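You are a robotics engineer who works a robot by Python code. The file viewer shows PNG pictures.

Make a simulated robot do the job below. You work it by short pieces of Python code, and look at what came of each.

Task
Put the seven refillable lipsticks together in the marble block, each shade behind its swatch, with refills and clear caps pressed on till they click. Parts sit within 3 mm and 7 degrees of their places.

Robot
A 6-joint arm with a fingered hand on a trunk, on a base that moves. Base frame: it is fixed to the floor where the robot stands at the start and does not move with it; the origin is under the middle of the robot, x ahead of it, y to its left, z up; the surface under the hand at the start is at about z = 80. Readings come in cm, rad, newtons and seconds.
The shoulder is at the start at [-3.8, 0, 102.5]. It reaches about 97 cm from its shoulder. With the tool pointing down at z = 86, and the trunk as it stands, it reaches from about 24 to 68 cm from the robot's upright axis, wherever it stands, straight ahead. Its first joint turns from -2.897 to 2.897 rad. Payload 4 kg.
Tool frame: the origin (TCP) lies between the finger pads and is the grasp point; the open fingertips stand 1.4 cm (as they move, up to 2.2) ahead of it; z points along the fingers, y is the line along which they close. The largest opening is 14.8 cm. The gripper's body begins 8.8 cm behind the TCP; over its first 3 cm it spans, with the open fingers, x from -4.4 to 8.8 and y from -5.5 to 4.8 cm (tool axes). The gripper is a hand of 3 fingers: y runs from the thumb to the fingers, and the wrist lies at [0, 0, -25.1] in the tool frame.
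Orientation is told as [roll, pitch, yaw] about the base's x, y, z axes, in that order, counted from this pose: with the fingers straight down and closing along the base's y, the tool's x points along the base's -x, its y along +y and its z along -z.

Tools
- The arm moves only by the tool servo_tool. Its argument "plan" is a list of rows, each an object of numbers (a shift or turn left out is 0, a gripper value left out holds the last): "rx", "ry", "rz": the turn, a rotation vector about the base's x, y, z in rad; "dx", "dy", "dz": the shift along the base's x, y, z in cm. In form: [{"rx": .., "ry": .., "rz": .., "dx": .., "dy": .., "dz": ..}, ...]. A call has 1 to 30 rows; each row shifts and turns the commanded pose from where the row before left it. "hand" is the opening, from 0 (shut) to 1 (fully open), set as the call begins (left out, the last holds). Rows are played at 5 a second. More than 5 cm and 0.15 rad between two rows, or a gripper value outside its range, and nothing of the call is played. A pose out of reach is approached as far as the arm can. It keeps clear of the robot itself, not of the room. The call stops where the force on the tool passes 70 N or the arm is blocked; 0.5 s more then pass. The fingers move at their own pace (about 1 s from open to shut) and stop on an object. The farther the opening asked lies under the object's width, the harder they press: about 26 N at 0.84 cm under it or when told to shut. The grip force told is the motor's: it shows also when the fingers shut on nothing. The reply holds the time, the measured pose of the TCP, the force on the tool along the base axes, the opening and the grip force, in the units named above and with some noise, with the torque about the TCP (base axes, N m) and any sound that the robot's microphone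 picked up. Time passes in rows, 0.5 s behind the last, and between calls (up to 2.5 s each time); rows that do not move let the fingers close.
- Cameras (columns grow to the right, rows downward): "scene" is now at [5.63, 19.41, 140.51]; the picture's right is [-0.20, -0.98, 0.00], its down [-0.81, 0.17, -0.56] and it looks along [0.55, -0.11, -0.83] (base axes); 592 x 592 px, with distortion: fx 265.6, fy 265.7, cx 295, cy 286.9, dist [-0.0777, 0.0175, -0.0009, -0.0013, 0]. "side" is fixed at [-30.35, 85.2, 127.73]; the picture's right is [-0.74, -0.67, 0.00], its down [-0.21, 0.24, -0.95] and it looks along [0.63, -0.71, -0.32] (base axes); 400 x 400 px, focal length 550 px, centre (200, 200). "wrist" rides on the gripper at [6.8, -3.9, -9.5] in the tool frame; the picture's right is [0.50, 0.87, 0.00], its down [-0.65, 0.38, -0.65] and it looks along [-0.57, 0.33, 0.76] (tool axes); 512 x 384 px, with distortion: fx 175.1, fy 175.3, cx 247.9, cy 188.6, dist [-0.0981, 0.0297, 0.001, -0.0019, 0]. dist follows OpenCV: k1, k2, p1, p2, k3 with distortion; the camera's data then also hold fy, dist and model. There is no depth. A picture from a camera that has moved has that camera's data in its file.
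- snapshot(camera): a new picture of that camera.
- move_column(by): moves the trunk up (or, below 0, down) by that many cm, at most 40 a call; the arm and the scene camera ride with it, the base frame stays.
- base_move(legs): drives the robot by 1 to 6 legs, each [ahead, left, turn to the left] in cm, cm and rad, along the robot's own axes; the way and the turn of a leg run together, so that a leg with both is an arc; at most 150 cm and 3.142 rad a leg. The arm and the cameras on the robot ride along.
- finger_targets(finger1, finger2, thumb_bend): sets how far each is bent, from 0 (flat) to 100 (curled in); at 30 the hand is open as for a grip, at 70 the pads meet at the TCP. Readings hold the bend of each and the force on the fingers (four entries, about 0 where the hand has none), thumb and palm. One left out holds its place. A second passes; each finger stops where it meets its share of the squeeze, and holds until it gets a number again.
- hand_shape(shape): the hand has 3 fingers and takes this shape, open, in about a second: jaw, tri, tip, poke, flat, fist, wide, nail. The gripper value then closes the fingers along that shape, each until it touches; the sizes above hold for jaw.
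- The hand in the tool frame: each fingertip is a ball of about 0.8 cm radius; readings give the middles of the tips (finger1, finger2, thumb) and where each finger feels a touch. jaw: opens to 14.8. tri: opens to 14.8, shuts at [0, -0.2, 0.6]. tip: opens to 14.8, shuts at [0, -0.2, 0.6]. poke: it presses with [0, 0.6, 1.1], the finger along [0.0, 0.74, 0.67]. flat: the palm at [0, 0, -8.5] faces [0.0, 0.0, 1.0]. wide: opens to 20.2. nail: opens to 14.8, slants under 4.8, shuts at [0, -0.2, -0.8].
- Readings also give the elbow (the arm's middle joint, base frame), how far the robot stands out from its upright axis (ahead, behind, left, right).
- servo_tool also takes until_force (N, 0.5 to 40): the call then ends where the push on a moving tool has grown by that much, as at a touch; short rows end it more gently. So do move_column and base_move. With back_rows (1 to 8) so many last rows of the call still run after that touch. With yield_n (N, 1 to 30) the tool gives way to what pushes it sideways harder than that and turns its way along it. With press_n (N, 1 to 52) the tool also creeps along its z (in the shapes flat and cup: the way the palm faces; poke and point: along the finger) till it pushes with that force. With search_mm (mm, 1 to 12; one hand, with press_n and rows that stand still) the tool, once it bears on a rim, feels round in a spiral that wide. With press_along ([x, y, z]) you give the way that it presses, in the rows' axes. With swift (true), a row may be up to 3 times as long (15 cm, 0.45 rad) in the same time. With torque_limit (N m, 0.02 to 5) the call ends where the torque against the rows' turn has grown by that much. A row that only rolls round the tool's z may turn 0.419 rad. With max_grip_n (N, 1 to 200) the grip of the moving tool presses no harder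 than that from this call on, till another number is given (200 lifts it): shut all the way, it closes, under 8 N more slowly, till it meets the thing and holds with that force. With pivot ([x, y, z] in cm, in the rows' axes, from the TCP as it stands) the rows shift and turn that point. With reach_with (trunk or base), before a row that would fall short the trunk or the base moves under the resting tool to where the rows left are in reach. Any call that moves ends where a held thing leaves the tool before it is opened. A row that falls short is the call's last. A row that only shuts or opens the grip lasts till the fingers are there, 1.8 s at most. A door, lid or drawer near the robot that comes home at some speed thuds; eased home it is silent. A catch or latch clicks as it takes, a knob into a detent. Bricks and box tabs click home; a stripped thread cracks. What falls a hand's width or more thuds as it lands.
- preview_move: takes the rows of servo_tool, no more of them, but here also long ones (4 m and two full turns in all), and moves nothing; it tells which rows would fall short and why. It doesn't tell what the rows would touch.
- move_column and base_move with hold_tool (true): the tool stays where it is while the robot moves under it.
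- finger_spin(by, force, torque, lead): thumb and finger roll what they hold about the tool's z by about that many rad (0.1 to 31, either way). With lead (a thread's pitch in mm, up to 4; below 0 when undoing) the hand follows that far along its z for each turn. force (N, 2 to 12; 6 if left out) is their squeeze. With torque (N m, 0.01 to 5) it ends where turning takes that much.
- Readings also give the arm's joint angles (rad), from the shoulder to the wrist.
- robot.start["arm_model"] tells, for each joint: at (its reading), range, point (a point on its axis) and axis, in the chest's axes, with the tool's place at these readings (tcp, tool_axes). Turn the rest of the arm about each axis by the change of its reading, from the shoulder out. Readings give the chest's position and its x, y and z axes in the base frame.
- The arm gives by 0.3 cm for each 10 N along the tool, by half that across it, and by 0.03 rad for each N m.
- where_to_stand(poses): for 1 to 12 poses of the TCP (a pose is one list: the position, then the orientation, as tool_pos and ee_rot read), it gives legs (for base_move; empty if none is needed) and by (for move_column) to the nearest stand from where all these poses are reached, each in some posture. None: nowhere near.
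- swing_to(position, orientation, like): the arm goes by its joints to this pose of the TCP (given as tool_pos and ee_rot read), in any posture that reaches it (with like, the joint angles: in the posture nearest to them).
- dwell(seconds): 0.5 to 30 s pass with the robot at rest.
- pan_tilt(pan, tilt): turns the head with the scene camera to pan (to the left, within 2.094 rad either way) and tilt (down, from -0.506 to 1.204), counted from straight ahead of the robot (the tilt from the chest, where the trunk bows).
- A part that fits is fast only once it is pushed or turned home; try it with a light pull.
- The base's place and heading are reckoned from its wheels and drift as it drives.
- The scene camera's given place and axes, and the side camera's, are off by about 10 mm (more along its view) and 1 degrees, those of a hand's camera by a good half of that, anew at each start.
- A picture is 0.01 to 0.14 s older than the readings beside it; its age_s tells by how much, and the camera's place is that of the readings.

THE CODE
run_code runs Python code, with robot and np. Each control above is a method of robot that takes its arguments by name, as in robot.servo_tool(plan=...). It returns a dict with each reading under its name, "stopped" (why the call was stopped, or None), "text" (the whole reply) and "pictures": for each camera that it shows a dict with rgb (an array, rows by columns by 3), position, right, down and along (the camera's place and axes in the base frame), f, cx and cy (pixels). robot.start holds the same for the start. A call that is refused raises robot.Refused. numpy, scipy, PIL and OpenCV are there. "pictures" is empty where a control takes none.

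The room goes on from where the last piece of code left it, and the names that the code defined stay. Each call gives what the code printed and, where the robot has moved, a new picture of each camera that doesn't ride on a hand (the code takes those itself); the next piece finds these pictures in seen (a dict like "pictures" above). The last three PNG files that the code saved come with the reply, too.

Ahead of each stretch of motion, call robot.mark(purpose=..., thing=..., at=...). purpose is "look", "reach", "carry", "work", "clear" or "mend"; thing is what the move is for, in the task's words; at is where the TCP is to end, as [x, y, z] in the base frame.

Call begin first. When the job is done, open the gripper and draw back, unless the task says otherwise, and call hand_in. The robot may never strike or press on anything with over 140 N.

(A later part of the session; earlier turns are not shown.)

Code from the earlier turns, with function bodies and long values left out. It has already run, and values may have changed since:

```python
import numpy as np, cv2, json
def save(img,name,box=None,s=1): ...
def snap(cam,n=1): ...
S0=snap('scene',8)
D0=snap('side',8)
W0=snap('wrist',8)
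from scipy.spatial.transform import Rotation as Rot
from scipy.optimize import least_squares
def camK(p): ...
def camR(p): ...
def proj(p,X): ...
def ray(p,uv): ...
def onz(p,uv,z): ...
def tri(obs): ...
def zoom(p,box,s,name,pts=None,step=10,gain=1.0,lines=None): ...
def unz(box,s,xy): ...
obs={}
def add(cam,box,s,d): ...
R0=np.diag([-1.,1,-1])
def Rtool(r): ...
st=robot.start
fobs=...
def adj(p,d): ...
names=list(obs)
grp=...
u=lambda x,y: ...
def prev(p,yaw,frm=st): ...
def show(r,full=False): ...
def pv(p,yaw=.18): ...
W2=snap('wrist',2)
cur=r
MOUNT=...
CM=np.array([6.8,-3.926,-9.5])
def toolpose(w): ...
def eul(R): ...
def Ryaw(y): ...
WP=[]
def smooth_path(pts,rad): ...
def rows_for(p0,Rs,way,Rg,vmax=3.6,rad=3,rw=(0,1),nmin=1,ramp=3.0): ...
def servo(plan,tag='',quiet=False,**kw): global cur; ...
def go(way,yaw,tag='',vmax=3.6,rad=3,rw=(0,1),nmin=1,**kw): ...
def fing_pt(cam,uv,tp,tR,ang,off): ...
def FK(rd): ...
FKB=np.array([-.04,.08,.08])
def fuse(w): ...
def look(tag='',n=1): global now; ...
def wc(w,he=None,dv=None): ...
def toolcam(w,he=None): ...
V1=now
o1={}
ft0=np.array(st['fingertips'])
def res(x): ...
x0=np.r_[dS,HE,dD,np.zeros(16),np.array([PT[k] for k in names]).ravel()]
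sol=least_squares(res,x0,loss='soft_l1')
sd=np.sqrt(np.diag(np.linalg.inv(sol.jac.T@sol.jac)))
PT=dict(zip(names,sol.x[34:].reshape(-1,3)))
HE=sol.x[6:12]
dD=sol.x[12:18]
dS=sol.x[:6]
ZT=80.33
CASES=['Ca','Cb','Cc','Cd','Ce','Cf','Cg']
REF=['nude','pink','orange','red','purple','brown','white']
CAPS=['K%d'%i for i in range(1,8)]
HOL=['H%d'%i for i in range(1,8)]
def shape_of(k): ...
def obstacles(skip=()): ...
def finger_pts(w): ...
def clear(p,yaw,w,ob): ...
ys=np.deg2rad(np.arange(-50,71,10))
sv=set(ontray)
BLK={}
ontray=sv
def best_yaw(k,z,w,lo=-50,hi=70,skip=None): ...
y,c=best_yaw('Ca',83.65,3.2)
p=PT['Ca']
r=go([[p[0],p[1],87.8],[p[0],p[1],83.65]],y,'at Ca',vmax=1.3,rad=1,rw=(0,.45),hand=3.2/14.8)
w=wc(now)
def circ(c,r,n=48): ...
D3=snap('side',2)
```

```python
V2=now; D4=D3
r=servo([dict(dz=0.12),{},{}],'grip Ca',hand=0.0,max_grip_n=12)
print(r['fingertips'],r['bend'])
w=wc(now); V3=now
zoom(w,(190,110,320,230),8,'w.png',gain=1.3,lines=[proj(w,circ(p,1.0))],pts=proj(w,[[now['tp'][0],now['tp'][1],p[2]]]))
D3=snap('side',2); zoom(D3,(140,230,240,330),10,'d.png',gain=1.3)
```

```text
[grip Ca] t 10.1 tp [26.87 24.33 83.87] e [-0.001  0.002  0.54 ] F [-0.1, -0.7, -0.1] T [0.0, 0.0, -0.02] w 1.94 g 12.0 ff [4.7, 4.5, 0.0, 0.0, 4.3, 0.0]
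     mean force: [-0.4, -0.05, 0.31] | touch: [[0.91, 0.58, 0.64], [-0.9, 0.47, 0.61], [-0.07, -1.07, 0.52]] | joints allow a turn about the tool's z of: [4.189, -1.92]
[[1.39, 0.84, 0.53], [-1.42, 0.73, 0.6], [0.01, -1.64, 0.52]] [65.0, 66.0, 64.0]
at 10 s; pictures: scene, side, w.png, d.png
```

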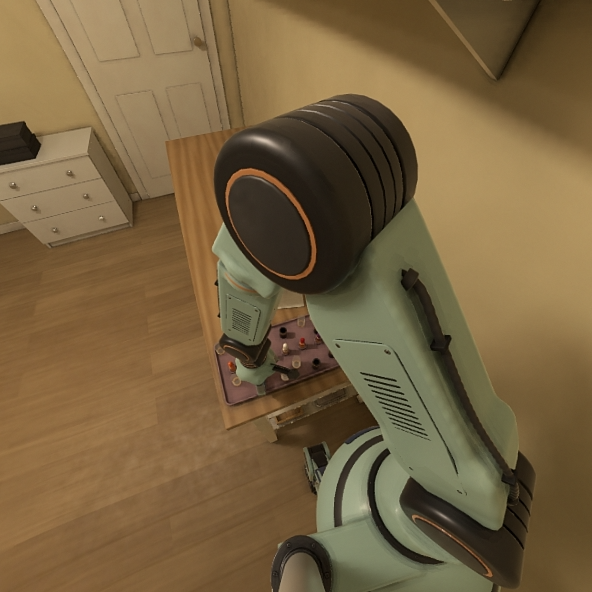

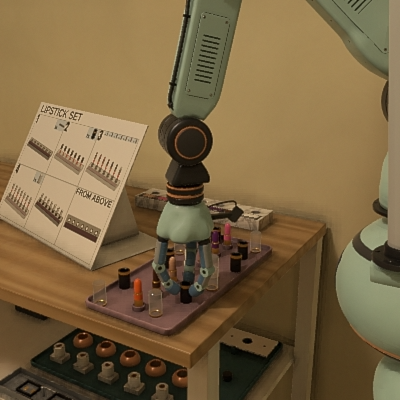

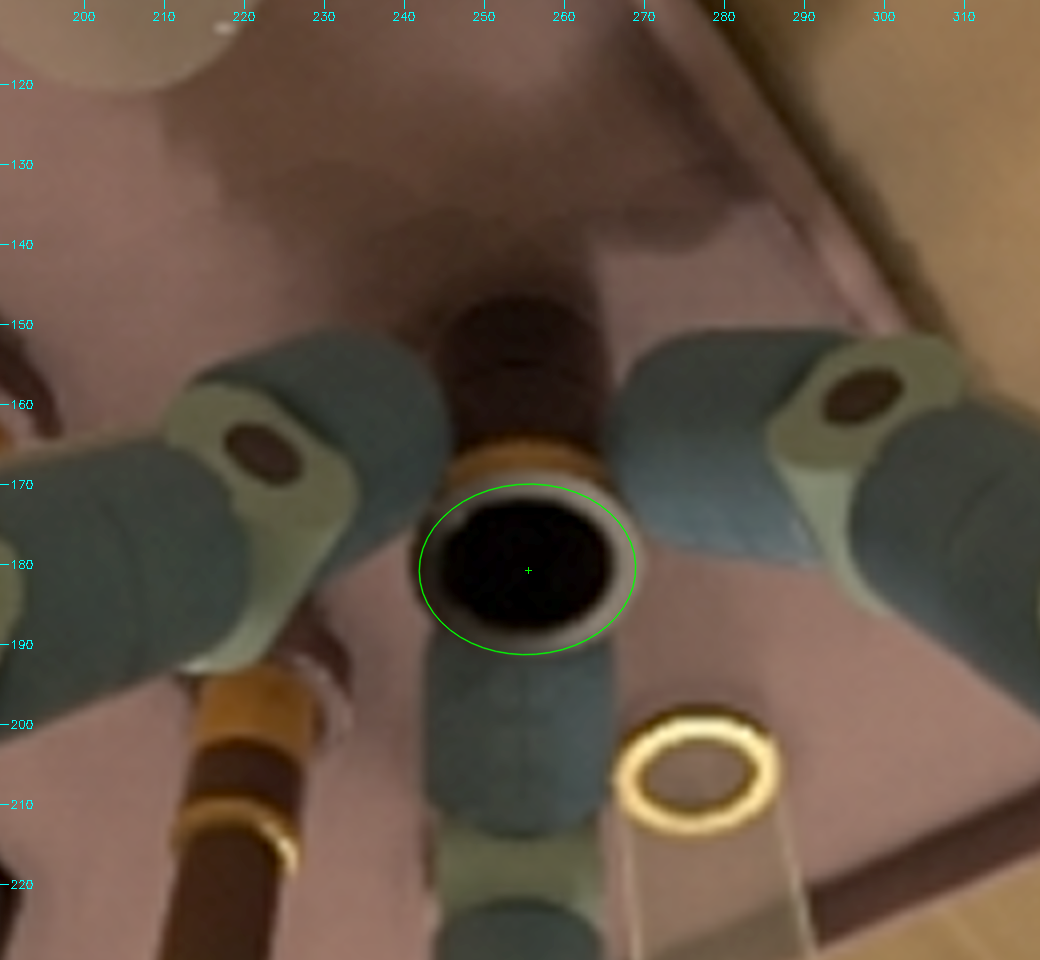

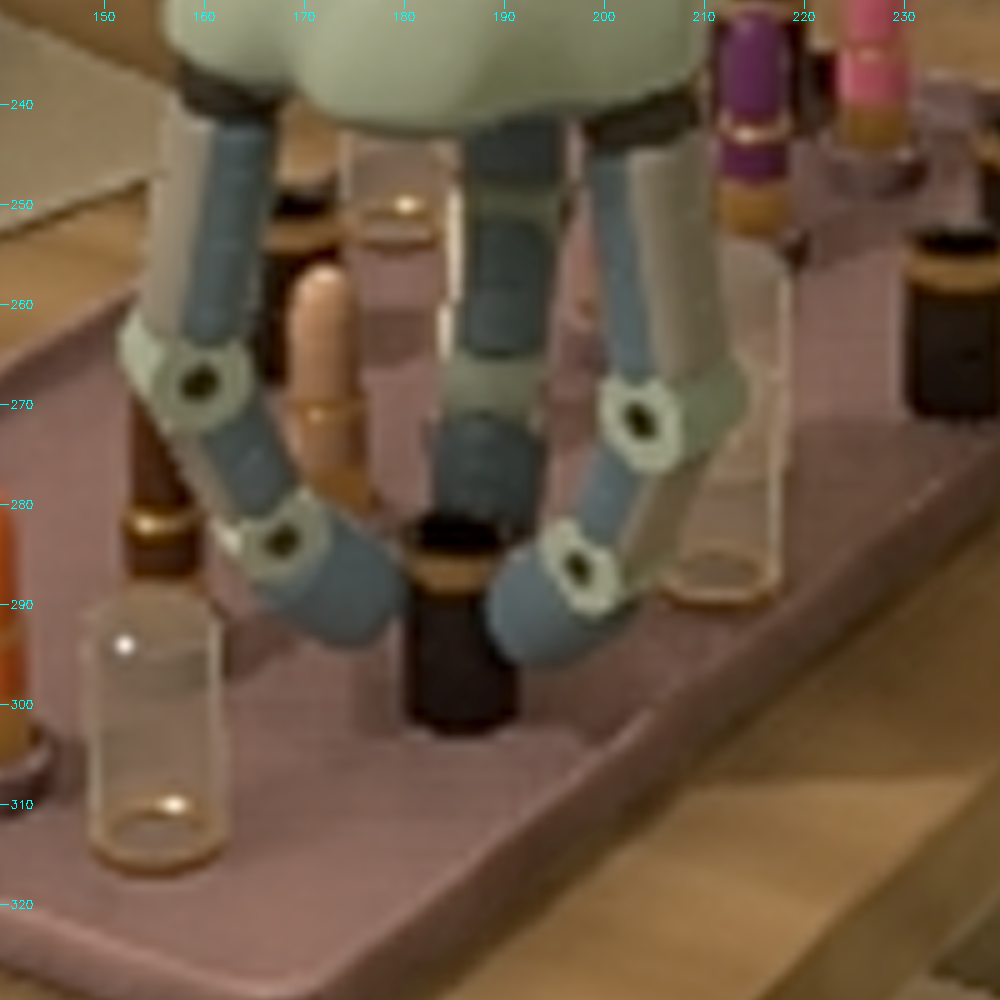

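```python
def path_clear(Q,yaws,w,held=None,skip=()):
    ob=obstacles(skip); best=(9,'',None); bh=(9,'',None); card=9
    O=np.array([o[:4] for o in ob])
    for i in range(len(Q)-1):
        for t in (0,.25,.5,.75,1):
            p=Q[i]+t*(Q[i+1]-Q[i]); y=yaws[i]+t*(yaws[i+1]-yaws[i]); c,k=clear(p,y,w,ob)
            if c<best[0]: best=(round(c,2),k,np.round(p,1))
            if held is not None:
                dh=np.hypot(p[0]-O[:,0],p[1]-O[:,1])-O[:,2]-held[0]; dv=p[2]-held[1]-O[:,3]; d=np.where((dh>0)&(dv>0),np.hypot(dh,dv),np.maximum(dh,dv)); j=np.argmin(d)
                if d[j]<bh[0]: bh=(round(d[j],2),ob[j][4],np.round(p,1))
            # card: x>47.2, y>ycard(x), up to z 107
            F=finger_pts(w); A=y+np.deg2rad([30,150,270]); 
            pts=[(p[0]+np.cos(a)*f[0],p[1]+np.sin(a)*f[0],f[2]) for a in A for f in F[7:15:7]]+[(p[0],p[1],5.0),(p[0]+7.9*np.cos(y+3.665),p[1]+7.9*np.sin(y+3.665),2)]
            for x_,y_,r_ in pts:
                card=min(card,np.hypot(max(47.3-x_,0),max(10.5-.09*max(x_-47.3,0)-y_,0))-r_)
    return best,bh,round(card,1)
def plan_move(way,yaw,vmax=3.6,rad=3,rw=(0,1),nmin=1):
    rows,Q=rows_for(now['tp'],now['tR'],np.atleast_2d(np.array(way,float)),Ryaw(yaw),vmax,rad,rw,nmin)
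    yaws=eul(now['tR'])[2]+np.r_[0,np.cumsum([r['rz'] for r in rows])]
    return rows,Q,yaws
YB=0.2
ontray.discard('Ca'); h=PT['H7']; p0=now['tp']
rows,Q,yw=plan_move([[p0[0],p0[1],92],[h[0],h[1],92],[h[0],h[1],90]],YB,rad=[(4,4),(5,2)],rw=(.15,.9))
pc=path_clear(Q,yw,1.7,(1.05,3.55)); print(len(rows),pc)
assert pc[0][0]>.5 and pc[1][0]>.7
robot.mark(purpose='carry',thing='lipstick case',at=[h[0],h[1],84.3])
r=servo(rows,'over H7'); V4=now
w=wc(now)
zoom(w,(0,0,512,384),2.5,'w2.png',lines=[proj(w,circ(PT[k],1.0)) for k in HOL],gain=1.3,step=20)
zoom(w,(150,90,320,230),7,'w.png',gain=1.3)
D3=snap('side',2); zoom(D3,(200,140,310,240),10,'d.png',gain=1.3)
```

```text
16 ((np.float64(1.52), 'brown', array([26.9, 24.3, 83.9])), (np.float64(2.57), 'purple', array([33.2,  6.7, 92. ])), 9)
[over H7] t 13.8 tp [ 40.84 -14.85  90.04] e [ 0.    -0.003  0.202] F [0.1, -0.3, -0.3] T [0.04, 0.0, -0.01] w 2.02 g 12.2 ff [10.0, 9.2, 0.0, 0.1, 10.2, 0.1]
     touch: [[0.87, 0.56, 0.46], [-0.95, 0.46, 0.54], [0.08, -1.09, 0.5]] | joints allow a turn about the tool's z of: [5.061, -0.698]
at 14 s; pictures: scene, side, w2.png, w.png, d.png
```

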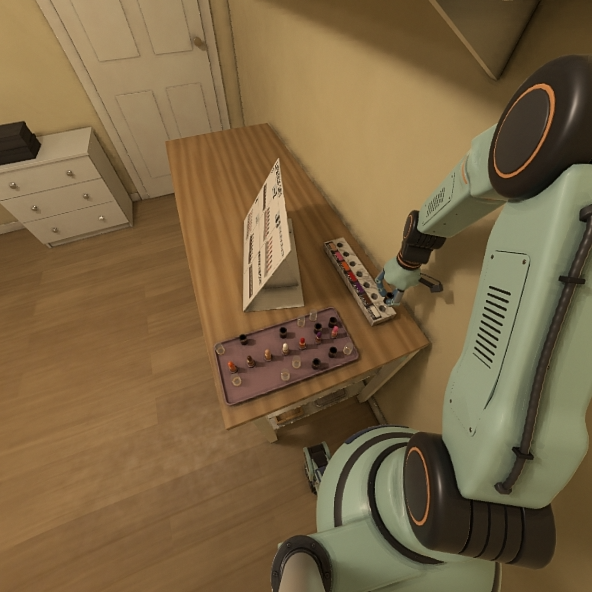

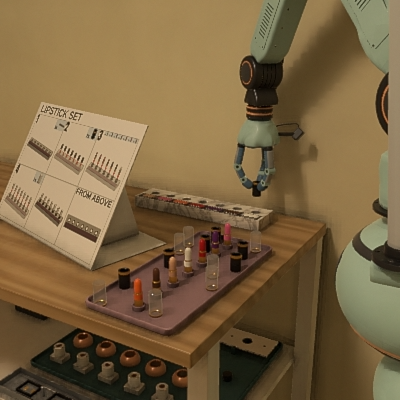

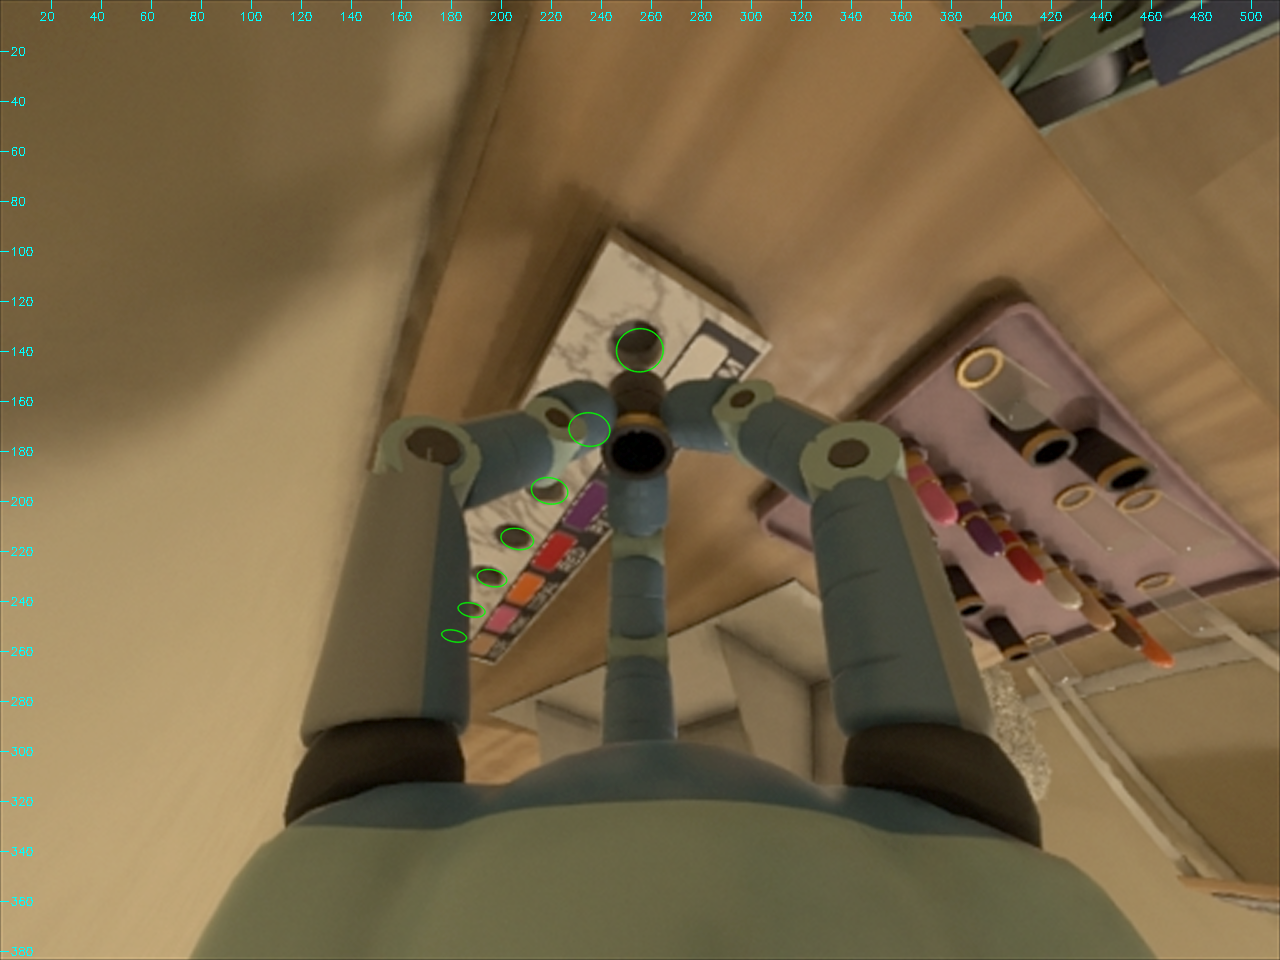

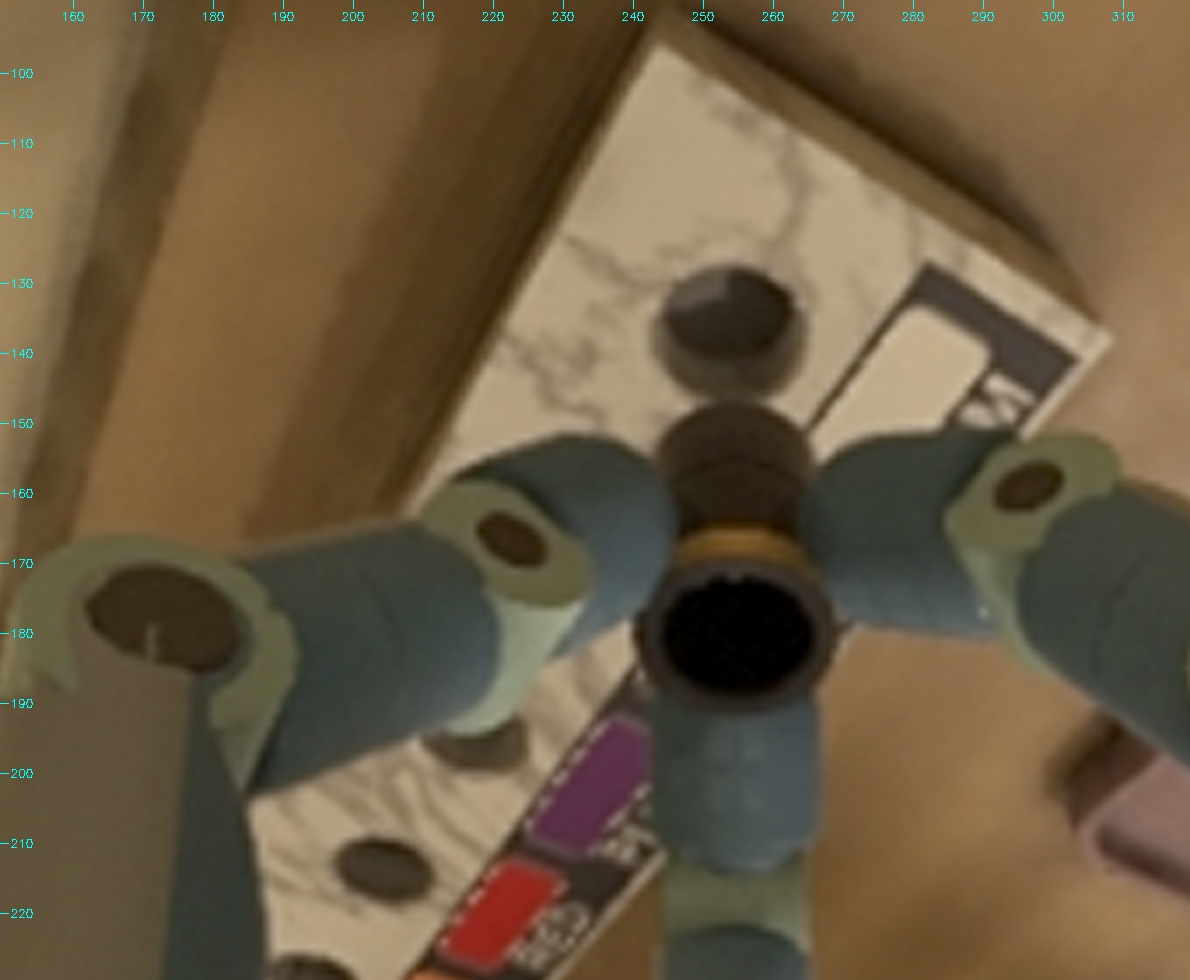

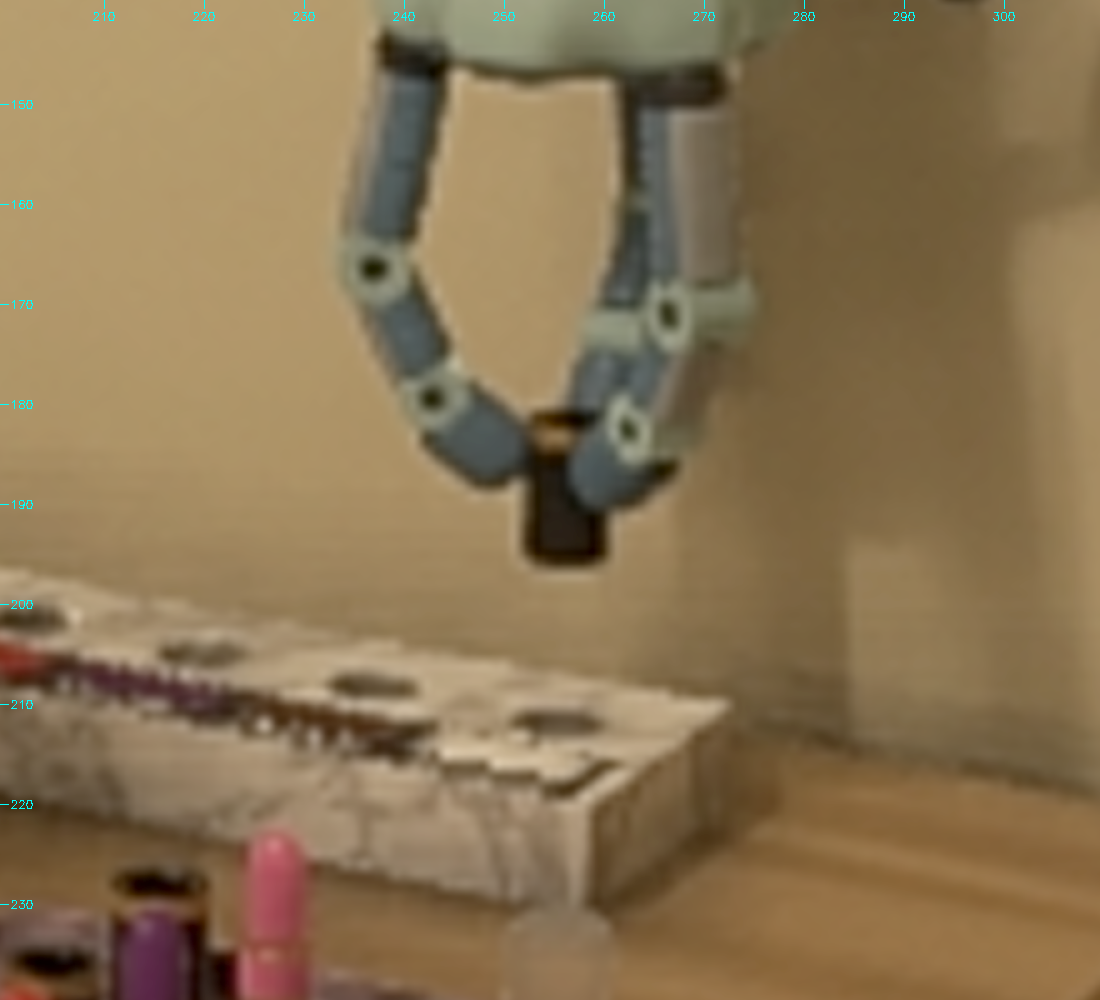

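```python
from scipy.ndimage import map_coordinates, gaussian_filter
def chan(w,kind='lum'):
    f=w['rgb'].astype(float)
    g={'lum':f@[.3,.5,.2],'log':60*np.log(f@[.3,.5,.2]+12),'yel':f[...,1]-f[...,2],'rb':f[...,0]-f[...,2],'gb':100*np.log((f[...,1]+8)/(f[...,2]+8))}[kind]
    return gaussian_filter(g,.5)
def occl_spheres(w,held=None):
    ft=np.array(w['rd']['fingertips']); rt=np.hypot(ft[:,0],ft[:,1]).mean(); F=finger_pts(2*(rt-.8)); S=[]
    for a in np.deg2rad([30,150,270]):
        for f in F: S.append([f[0]*np.cos(a),f[0]*np.sin(a),f[1],f[2]+.05])
    if held is not None:
        for z in np.arange(held[1],held[2],.2): S.append([0,0,z,-held[0]])
    S=np.array(S); return np.c_[w['tp']+S[:,:3]@w['tR'].T,S[:,3]]
def visible(cam,X,S):
    X=np.atleast_2d(X); o=cam['position']; v=X-o; L=np.linalg.norm(v,axis=1); v=v/L[:,None]; ok=np.ones(len(X),bool)
    for s in S:
        if s[3]>0:
            t=np.clip(v@(s[:3]-o),0,L); ok&=np.linalg.norm(o+v*t[:,None]-s[:3],axis=1)>s[3]
        else:
            t=(s[2]-o[2])/v[:,2]; P=o+v*t[:,None]; ok&=~((np.hypot(P[:,0]-s[0],P[:,1]-s[1])<-s[3])&(t<L-.05)&(t>0))
    return ok
def edges(g,uv,nrm,pol,rng):
    t=np.arange(-rng,rng+.01,.2); P=uv[:,None,:]+t[None,:,None]*nrm[:,None,:]
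    v=map_coordinates(g,[P[...,1],P[...,0]],order=3,mode='nearest'); d=np.gradient(v,.2,axis=1); d=np.abs(d) if pol==0 else pol*d
    i=np.argmax(d[:,1:-1],1)+1; n=np.arange(len(uv)); a,b,c=d[n,i-1],d[n,i],d[n,i+1]
    ok=(b>=a)&(b>=c); o=np.where(ok,.5*(a-c)/np.minimum(a-2*b+c,-1e-9),0)
    return uv+(t[i]+.2*o)[:,None]*nrm, b*ok
def fit_circle(cam,c,r,pol=1,kind='lum',rngs=(3.5,1.8,1.2),S=None,fixr=False,arc=None,thr=3):
    g=chan(cam,kind); c=np.array(c,float); th=np.linspace(0,2*np.pi,72,endpoint=False)
    if arc is not None:
        a0=np.arctan2(*(cam['position']-c)[[1,0]]); dd=np.abs((th-a0+np.pi)%(2*np.pi)-np.pi); th=th[(dd>=np.deg2rad(arc[0]))&(dd<=np.deg2rad(arc[1]))]
    U=np.c_[np.cos(th),np.sin(th),0*th]; Tn=np.c_[-np.sin(th),np.cos(th),0*th]; r0=r
    for rng in rngs:
        X=c+r*U; uv=proj(cam,X); tg=proj(cam,X+.01*Tn)-uv; nr=np.c_[tg[:,1],-tg[:,0]]; nr/=np.linalg.norm(nr,axis=1,keepdims=True)
        out=proj(cam,X+.01*U)-uv; sc=np.sum(out*nr,1)/.01; nr*=np.sign(sc)[:,None]; sc=np.abs(sc)
        ok=(uv[:,0]>3)&(uv[:,1]>3)&(uv[:,0]<g.shape[1]-4)&(uv[:,1]<g.shape[0]-4)
        if S is not None: ok&=visible(cam,X,S)
        if ok.sum()<10: return None
        e,sg=edges(g,uv[ok],nr[ok],pol,rng); m=sg>max(thr,.25*np.median(sg))
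        if m.sum()<8: return None
        P=onz(cam,e[m],c[2]); k=sc[ok][m]
        f=lambda x:np.r_[(np.hypot(P[:,0]-x[0],P[:,1]-x[1])-x[2])*k,(x[2]-r0)*(300 if fixr else 3)]
        s=least_squares(f,[c[0],c[1],r],loss='cauchy',f_scale=.3 if rng<2 else .7); c[:2]=s.x[:2]; r=s.x[2]
    rs=f(s.x)[:-1]
    return dict(c=c,r=r,rms=np.sqrt(np.median(rs**2))*1.48,n=int((np.abs(rs)<.5).sum()),uv=proj(cam,c)[0],e=e[m])
def pf(k,f): print(k,None if f is None else (np.round(f['c'],3),round(f['r'],3),round(f['rms'],2),f['n'],np.round(f['uv'],2)))
print(cur['text'])
print(FK(cur)[0]+FKB,toolpose(now)[0])
w=wc(V4); S=occl_spheres(V4,(1.05,.3,3.6)); pts=[]
for k in HOL:
    f=fit_circle(w,PT[k]+[-.1,-.2,0],1.12,1,S=S); pf(k,f)
    if f: pts+=list(f['e'])
for v in (V1,V2,V3):
    w_=wc(v)
    for k in CASES:
        if (PT[k]-w_['position'])@w_['along']>3:
            f=fit_circle(w_,PT[k],.76,1,'log',S=occl_spheres(v) if not(k=='Ca') else None,rngs=(2,1.5,1.2))
            if f: pf(v['tag']+' '+k,f)
f=fit_circle(toolcam(V4),[0,0,.25],.76,1,'log'); pf('held',f); pts+=list(f['e'])
zoom(w,(170,110,290,250),8,'w.png',gain=1.3,pts=pts)
```

```text
time: 13.8
tool_pos: [40.87, -14.93, 89.89]
ee_rot: [0.0, -0.003, 0.202]
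contact_force: [0.1, -0.3, -0.3]
wrist_torque: [0.04, 0.0, -0.01]
grip_width: 2.02
gripper_force: 12.2
shape: jaw
bend: [66.0, 67.0, 64.0]
finger forces: [10.0, 9.2, 0.0, 0.1, 10.2, 0.1]
fingertips: [[1.46, 0.77, 0.48], [-1.27, 0.68, 0.43], [0.01, -1.64, 0.52]]
touch: [[0.87, 0.56, 0.46], [-0.95, 0.46, 0.54], [0.08, -1.09, 0.5]]
joint angles: [0.367, 0.503, 0.0, 2.028, 0.082, 0.511, -2.19]
elbow: [22.53, -7.26, 143.43]
joints allow a turn about the tool's z of: [5.061, -0.698]
trunk travel left (down, up): [-29.5, 2.2]
robot x, y, heading: [0.26, 0.63, 0.018]
stands out: [45.8, 26.0, 34.7, 26.0]
chest position: [-4.13, 0.03, 115.05]
chest axes: [[0.9942, 0.0197, -0.1061], [-0.0198, 0.9998, 0.0], [0.106, 0.0021, 0.9944]]
head pan, tilt: [-0.201, 0.976]
stops so far: 1
[ 40.82147114 -14.87207126  90.16874725] [ 40.82017668 -14.75701009  90.05758853]
H1 None
H2 None
H3 (array([ 59.619, -11.204,  82.418]), np.float64(1.139), np.float64(0.12), 30, array([194.02, 229.79]))
H4 (array([ 54.893, -12.085,  82.418]), np.float64(1.107), np.float64(0.11), 70, array([204.47, 214.05]))
H5 (array([ 50.221, -12.841,  82.418]), np.float64(1.013), np.float64(0.26), 32, array([218.08, 195.12]))
H6 None
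H7 (array([ 40.847, -14.88 ,  82.418]), np.float64(1.163), np.float64(0.45), 51, array([253.86, 137.94]))
hover Ca Ca (array([26.882, 24.368, 83.569]), np.float64(0.755), np.float64(0.12), 72, array([256.87, 142.07]))
hover Ca Cb (array([28.037,  9.353, 83.569]), np.float64(0.768), np.float64(0.19), 61, array([102.14,  35.47]))
hover Ca Cd (array([38.175,  6.57 , 83.568]), np.float64(0.741), np.float64(0.16), 72, array([ 49.54, 114.94]))
hover Ca Cf (array([38.54 , 16.655, 83.572]), np.float64(0.688), np.float64(0.34), 16, array([144.96, 171.06]))
hover Ca Cg (array([38.467, 27.971, 83.572]), np.float64(0.731), np.float64(0.13), 61, array([220.74, 212.76]))
at Ca Ca (array([26.933, 24.361, 83.569]), np.float64(0.779), np.float64(0.16), 71, array([255.56, 182.91]))
at Ca Cf (array([38.607, 16.603, 83.572]), np.float64(0.733), np.float64(0.24), 71, array([ 68.05, 170.01]))
grip Ca Ca (array([26.885, 24.296, 83.569]), np.float64(0.779), np.float64(0.14), 70, array([255.2 , 180.54]))
grip Ca Cf (array([38.644, 16.571, 83.572]), np.float64(0.741), np.float64(0.27), 67, array([ 69.49, 168.67]))
held (array([ 0.01 , -0.066,  0.25 ]), np.float64(0.784), np.float64(0.16), 70, array([254.87, 180.72]))
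at 14 s; pictures: w.png
```

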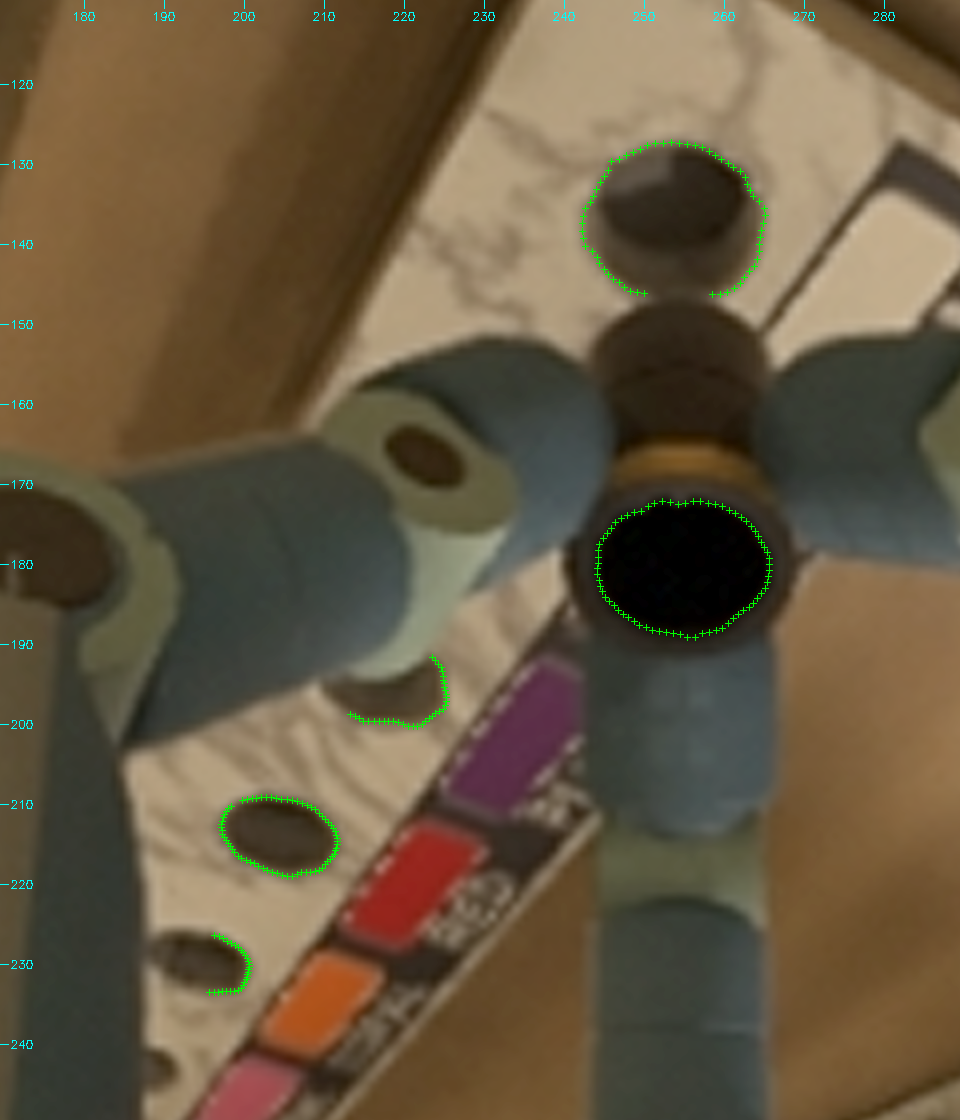

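```python
VIEWS=dict(W0=W0,V1=V1,V2=V2,V3=V3,V4=V4); OB=[]
for k in names:
    for c,uv in obs[k].items(): OB.append(({'W':'W0'}.get(c,c),k,uv,.35))
for k,uv in o1.items():
    if k[0]!='C': OB.append(('V1',k,uv,.4 if k[0]=='K' else 1.0))
def auto(vn,keys,held=None,verbose=True,off=(0,0,0)):
    v=VIEWS[vn]; w_=wc(v); S=occl_spheres(v,held); pts=[]
    for k in keys:
        if (PT[k]-w_['position'])@w_['along']<3: continue
        if k[0]=='H': f=fit_circle(w_,PT[k]+off,1.13,1,S=S,rngs=(2.5,1.5,1.2))
        elif k[0]=='C': f=fit_circle(w_,PT[k]+off,.76,1,'log',S=S,rngs=(2.5,1.5,1.2))
        elif k[0]=='K': f=fit_circle(w_,PT[k]+off,1.1,-1,'gb',S=S,rngs=(2.5,1.5,1.2))
        if f and f['n']>=45 and f['rms']<.5:
            OB.append((vn,k,f['uv'],.25 if k[0]!='K' else .6)); pts+=list(f['e'])
            if verbose: pf(vn+' '+k,f)
    return pts
auto('V1',CASES); auto('V2',['Cf']); auto('V3',['Cf'])
OB.append(('V2','Ca',np.array([255.56,182.91]),.25))
pts=auto('V4',HOL,(1.05,.3,3.6),off=(-.05,-.3,0))+auto('V4',CASES[1:],(1.05,.3,3.6))
OB.append(('V4','Bnr',unz((150,90),7,(661,42)),.5)); OB.append(('V4','Bnl',unz((150,90),7,(1112,340)),.5))
w=wc(V4)
zoom(w,(330,120,512,290),6,'w.png',gain=1.3,pts=pts+list(proj(w,np.array([PT[k] for k in CAPS+REF]))))
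w=wc(V2)
zoom(w,(0,20,300,290),4,'w2.png',gain=1.3,pts=list(proj(w,np.array([PT[k] for k in ['K1','K2','K3','K7','white','brown']]))))
```

```text
V1 Ca (array([26.882, 24.368, 83.569]), np.float64(0.755), np.float64(0.12), 72, array([256.87, 142.07]))
V1 Cb (array([28.037,  9.353, 83.569]), np.float64(0.768), np.float64(0.19), 61, array([102.14,  35.47]))
V1 Cd (array([38.175,  6.57 , 83.568]), np.float64(0.741), np.float64(0.16), 72, array([ 49.54, 114.94]))
V1 Cg (array([38.467, 27.971, 83.572]), np.float64(0.731), np.float64(0.13), 61, array([220.74, 212.76]))
V2 Cf (array([38.607, 16.603, 83.572]), np.float64(0.733), np.float64(0.24), 71, array([ 68.05, 170.01]))
V3 Cf (array([38.644, 16.571, 83.572]), np.float64(0.741), np.float64(0.27), 67, array([ 69.49, 168.67]))
V4 H4 (array([ 54.893, -12.085,  82.418]), np.float64(1.107), np.float64(0.11), 70, array([204.47, 214.05]))
V4 H7 (array([ 40.847, -14.88 ,  82.418]), np.float64(1.163), np.float64(0.45), 51, array([253.86, 137.94]))
V4 Cb (array([27.769,  9.057, 83.569]), np.float64(0.722), np.float64(0.11), 72, array([451.1 , 191.01]))
V4 Cc (array([30.151,  3.804, 83.572]), np.float64(0.742), np.float64(0.15), 72, array([420.15, 180.32]))
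V4 Cf (array([38.312, 16.38 , 83.572]), np.float64(0.579), np.float64(0.15), 52, array([388.83, 243.4 ]))
V4 Cg (array([38.236, 27.752, 83.572]), np.float64(0.682), np.float64(0.13), 72, array([407.22, 262.13]))
at 14 s; pictures: w.png, w2.png
```

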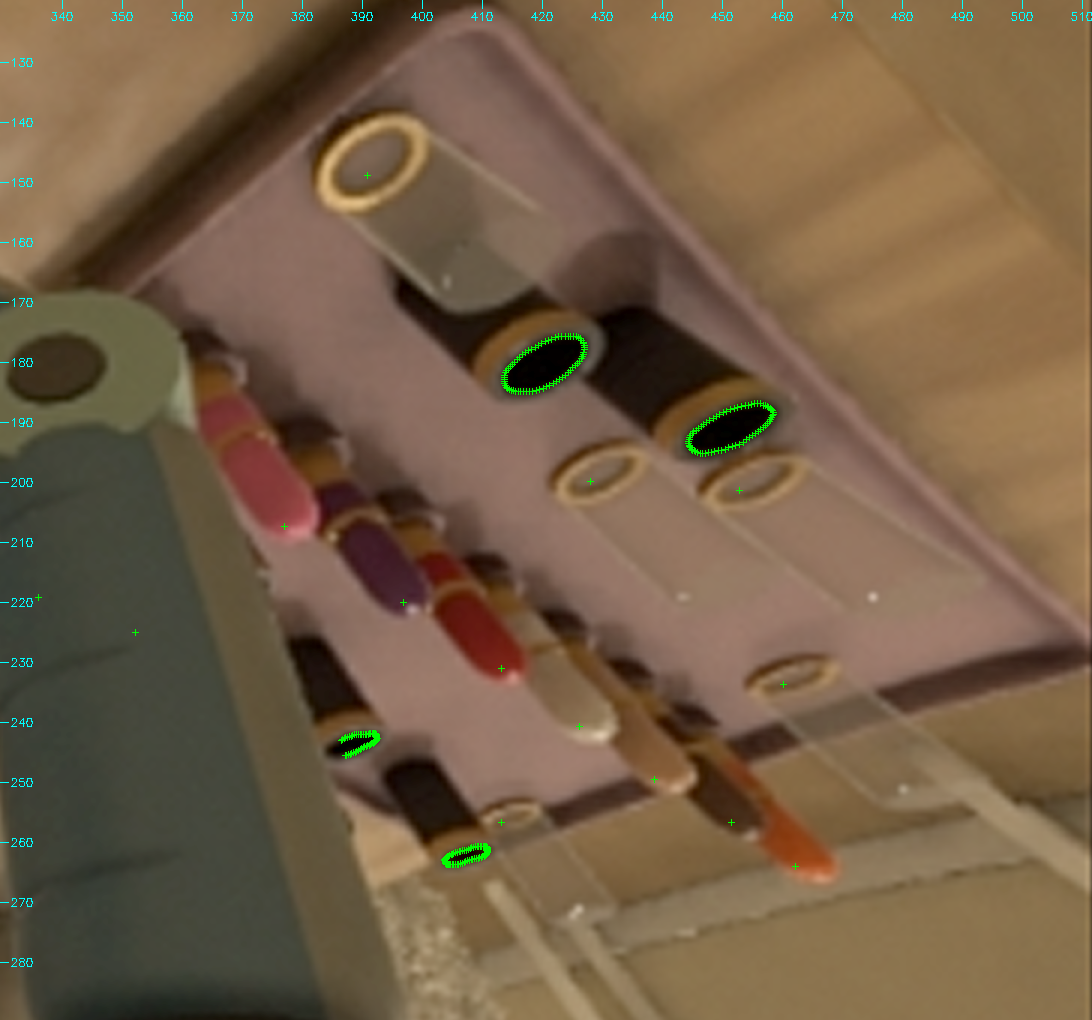

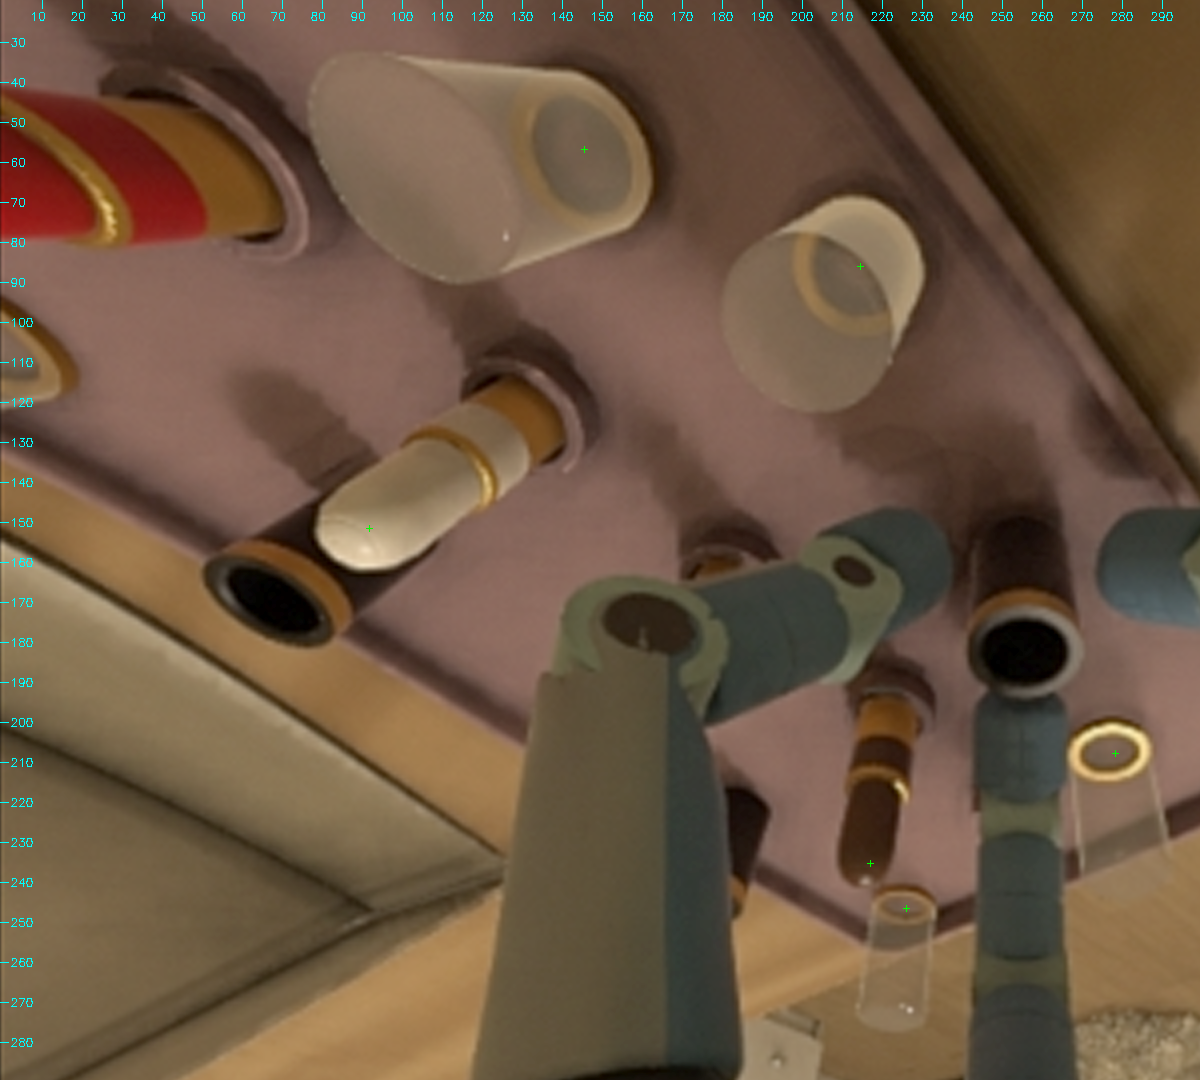

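```python
for k,v in dict(K4=(372,163),K3=(601,473),K2=(753,481),K1=(792,676),K7=(513,811)).items(): OB.append(('V4',k,unz((330,120),6,v),.4))
for k,v in dict(K3=(583,155),K2=(858,266),K1=(1109,750),K7=(903,903)).items(): OB.append(('V2',k,unz((0,20),4,v),.6))
OB=[o for o in OB if not(o[0]=='V4' and o[1]=='Cf')]
HELD=[('V3',np.array([255.2,180.54]),'Ca')]
def BA(verbose=True,sp=.05,sr=.0012):
    global HE,dS,dD,PT
    vn=list(VIEWS); nv=len(vn); byv={}
    for o in OB: byv.setdefault(o[0],[]).append(o)
    idx={k:i for i,k in enumerate(names)}
    pk={v:(np.array([idx[o[1]] for o in L]),np.array([o[2] for o in L]),np.array([o[3] for o in L])[:,None]) for v,L in byv.items()}
    hi=[idx[h] for h in HOL]; gi=[[idx[k] for k in g] for g in grp]; A=np.c_[np.ones(7),np.arange(7)]; Pj=np.eye(7)-A@np.linalg.pinv(A)
    def res(x,det=False):
        dS_,he,dD_,dz,ep=x[:6],x[6:12],x[12:18],x[18],x[19:22]; DV=x[22:22+6*nv].reshape(-1,6); X=x[22+6*nv:].reshape(-1,3)
        cams=dict(S=adj(S0,dS_),D=adj(D0,dD_)); cams.update({v:wc(VIEWS[v],he,DV[i]) for i,v in enumerate(vn)})
        X0_=X@Rot.from_euler('z',ep[2]).as_matrix().T+[ep[0],ep[1],0]; r=[]; dd={}
        for v,(ii,uv,sg) in pk.items():
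            e=proj(cams[v],(X0_ if v in('S','D','W0') else X)[ii])-uv; dd[v]=e; r.append((e/sg).ravel())
        if det: return dd
        tps=W0['tp']+DV[0,:3]+ft0@W0['tR'].T
        for c,cn in zip('SWD',('S','W0','D')):
            for t,uv in zip(tps,fobs[c]):
                if uv is not None: r.append((proj(cams[cn],t+[0,0,dz])[0]-uv)/(1.5 if c=='W' else 0.7))
        tc=toolcam(V1,he); r.append([(proj(tc,[-2.34,1.35,.6])[0,0]-254.3)/.4])
        for v,uv,k in HELD:
            zt=VIEWS[v]['tp'][2]+DV[vn.index(v),2]-X[idx[k],2]; r.append((proj(tc,[0,0,zt])[0]-uv)/.6)
        for g in gi: z=X[g,2]; r.append((z-z.mean())/.015)
        r.append((Pj@X[hi,:2]).ravel()/.01)
        r.append(x[:18]/np.array([1]*3+[.017]*3+[.55]*3+[.01]*3+[1]*3+[.017]*3)); r.append(ep/[.1,.1,.002]); r.append((DV/np.array([sp]*3+[sr]*3)).ravel()); r.append([dz/.2])
        return np.concatenate(r)
    x0=np.r_[dS,HE,dD,np.zeros(4),np.concatenate([VIEWS[v].get('dv',np.zeros(6)) for v in vn]),np.array([PT[k] for k in names]).ravel()]
    s=least_squares(res,x0,loss='soft_l1',x_scale='jac',max_nfev=40); x=s.x; sd=np.sqrt(np.diag(np.linalg.inv(s.jac.T@s.jac)))
    dS,HE,dD=x[:6],x[6:12],x[12:18]
    for i,v in enumerate(vn): VIEWS[v]['dv']=x[22+6*i:28+6*i]
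    PT.update(dict(zip(names,x[22+6*nv:].reshape(-1,3))))
    if verbose:
        print('rms',np.sqrt(np.mean(s.fun**2)).round(2),'HE',HE.round(4),sd[6:12].round(4),'dz,ep',x[18:22].round(3))
        dd=res(x,True)
        for i,v in enumerate(vn): print(v,VIEWS[v]['dv'].round(3),'res',np.sqrt(np.mean(dd[v]**2)).round(2) if v in dd else '')
        sdp=sd[22+6*nv:].reshape(-1,3)
        for i,k in enumerate(names):
            if k[0]!='B': print(k,PT[k].round(2),sdp[i].round(2))
BA()
w=wc(V4); f=fit_circle(w,PT['H7'],1.13,1,S=occl_spheres(V4,(1.05,.3,3.6))); pf('H7',f)
print('tool',V4['tp']+V4['dv'][:3])
```

```text
rms 0.69 HE [-0.0069 -0.4084 -0.3504  0.0128 -0.0086  0.0041] [0.056  0.043  0.2119 0.0014 0.0021 0.0019] dz,ep [ 0.011  0.033 -0.027 -0.001]
W0 [-0.009  0.006 -0.039 -0.    -0.     0.001] res 0.23
V1 [ 0.006 -0.012  0.031 -0.001 -0.     0.   ] res 0.45
V2 [-0.006 -0.019  0.013  0.    -0.     0.   ] res 0.27
V3 [-0.005  0.011 -0.01   0.     0.     0.   ] res 0.01
V4 [ 0.013  0.012  0.005  0.     0.    -0.002] res 0.29
H1 [69.24 -9.39 82.36] [0.15 0.11 0.22]
H2 [ 64.52 -10.3   82.36] [0.13 0.1  0.22]
H3 [ 59.79 -11.21  82.36] [0.12 0.09 0.22]
H4 [ 55.06 -12.12  82.36] [0.1  0.08 0.22]
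H5 [ 50.34 -13.03  82.36] [0.09 0.08 0.22]
H6 [ 45.61 -13.94  82.36] [0.08 0.07 0.22]
H7 [ 40.88 -14.85  82.36] [0.08 0.07 0.22]
Ca [26.93 24.39 83.51] [0.05 0.06 0.21]
Cb [27.99  9.26 83.51] [0.05 0.06 0.21]
Cc [30.31  3.99 83.5 ] [0.06 0.07 0.21]
Cd [38.24  6.35 83.51] [0.08 0.07 0.21]
Ce [39.27  1.59 83.51] [0.11 0.09 0.21]
orange [31.   31.51 85.17] [0.08 0.08 0.21]
brown [31.75 26.57 85.16] [0.08 0.07 0.21]
white [33.48 16.67 85.17] [0.08 0.07 0.21]
red [34.17 11.82 85.17] [0.08 0.07 0.21]
purple [35.02  6.87 85.17] [0.09 0.08 0.21]
pink [35.97  1.93 85.17] [0.09 0.09 0.21]
K1 [27.58 30.88 80.34] [0.07 0.08 0.22]
K2 [26.61 17.87 80.35] [0.06 0.06 0.22]
K3 [29.42 14.28 80.35] [0.06 0.06 0.22]
K4 [30.42 -0.52 80.35] [0.07 0.08 0.22]
K5 [42.73  6.61 80.34] [0.11 0.09 0.22]
K6 [41.55 10.61 80.34] [0.09 0.08 0.22]
K7 [37.06 34.82 80.35] [0.09 0.09 0.22]
Cf [38.71 16.48 83.51] [0.08 0.06 0.21]
Cg [38.63 27.94 83.51] [0.07 0.07 0.21]
nude [32.71 21.67 85.17] [0.09 0.08 0.21]
H7 (array([ 40.884, -14.845,  82.364]), np.float64(1.166), np.float64(0.43), 52, array([253.86, 137.92]))
tool [ 40.84994927 -14.84091088  90.04355921]
at 14 s; pictures: none, as the robot has not moved
```

```python
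def held_case(v):
    tc=toolcam(v); f=fit_circle(tc,[0,0,.3],.78,1,'log',rngs=(3,1.5,1.2))
    b=fit_circle(tc,[0,0,3.5],.97,1,'log',arc=(0,65),fixr=True,rngs=(3,1.5,1.2),thr=1.5); return f,b
f,b=held_case(V4); pf('top',f); pf('bot',b)
h=PT['H7']
r=go([[h[0],h[1],86.4]],YB,'rim H7',vmax=1.2); V5=now
f,b=held_case(now); pf('top',f); pf('bot',b)
w=wc(now); g=fit_circle(w,h,1.15,1,S=occl_spheres(now,(1.0,.3,3.5)),fixr=True); pf('hole',g)
zoom(w,(215,120,295,200),12,'w.png',gain=1.3,pts=list(b['e'])+list(g['e']) if g else list(b['e']))
D3=snap('side',2); zoom(D3,(220,170,290,240),14,'d.png',gain=1.3)
```

```text
top (array([-0.001, -0.035,  0.3  ]), np.float64(0.79), np.float64(0.15), 70, array([254.87, 180.72]))
bot (array([ 0.098, -0.098,  3.5  ]), np.float64(0.97), np.float64(0.21), 26, array([254.27, 156.95]))
[rim H7] t 15.3 tp [ 40.92 -14.6   86.38] e [-0.    -0.002  0.202] F [0.1, -0.1, -0.9] T [-0.02, -0.05, -0.03] w 2.02 g 11.8 ff [8.9, 9.6, 0.0, 0.0, 10.4, 0.0]
     touch: [[0.86, 0.55, 0.53], [-1.02, 0.38, 0.55], [0.07, -1.17, 0.54]] | joints allow a turn about the tool's z of: [5.236, -0.698]
top (array([-0.055, -0.019,  0.3  ]), np.float64(0.832), np.float64(0.21), 54, array([254.68, 181.3 ]))
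bot (array([ 0.085, -0.108,  3.5  ]), np.float64(0.97), np.float64(0.11), 26, array([254.09, 157.01]))
hole (array([ 40.883, -14.755,  82.364]), np.float64(1.15), np.float64(0.53), 18, array([253.64, 153.94]))
at 15 s; pictures: scene, side, w.png, d.png
```

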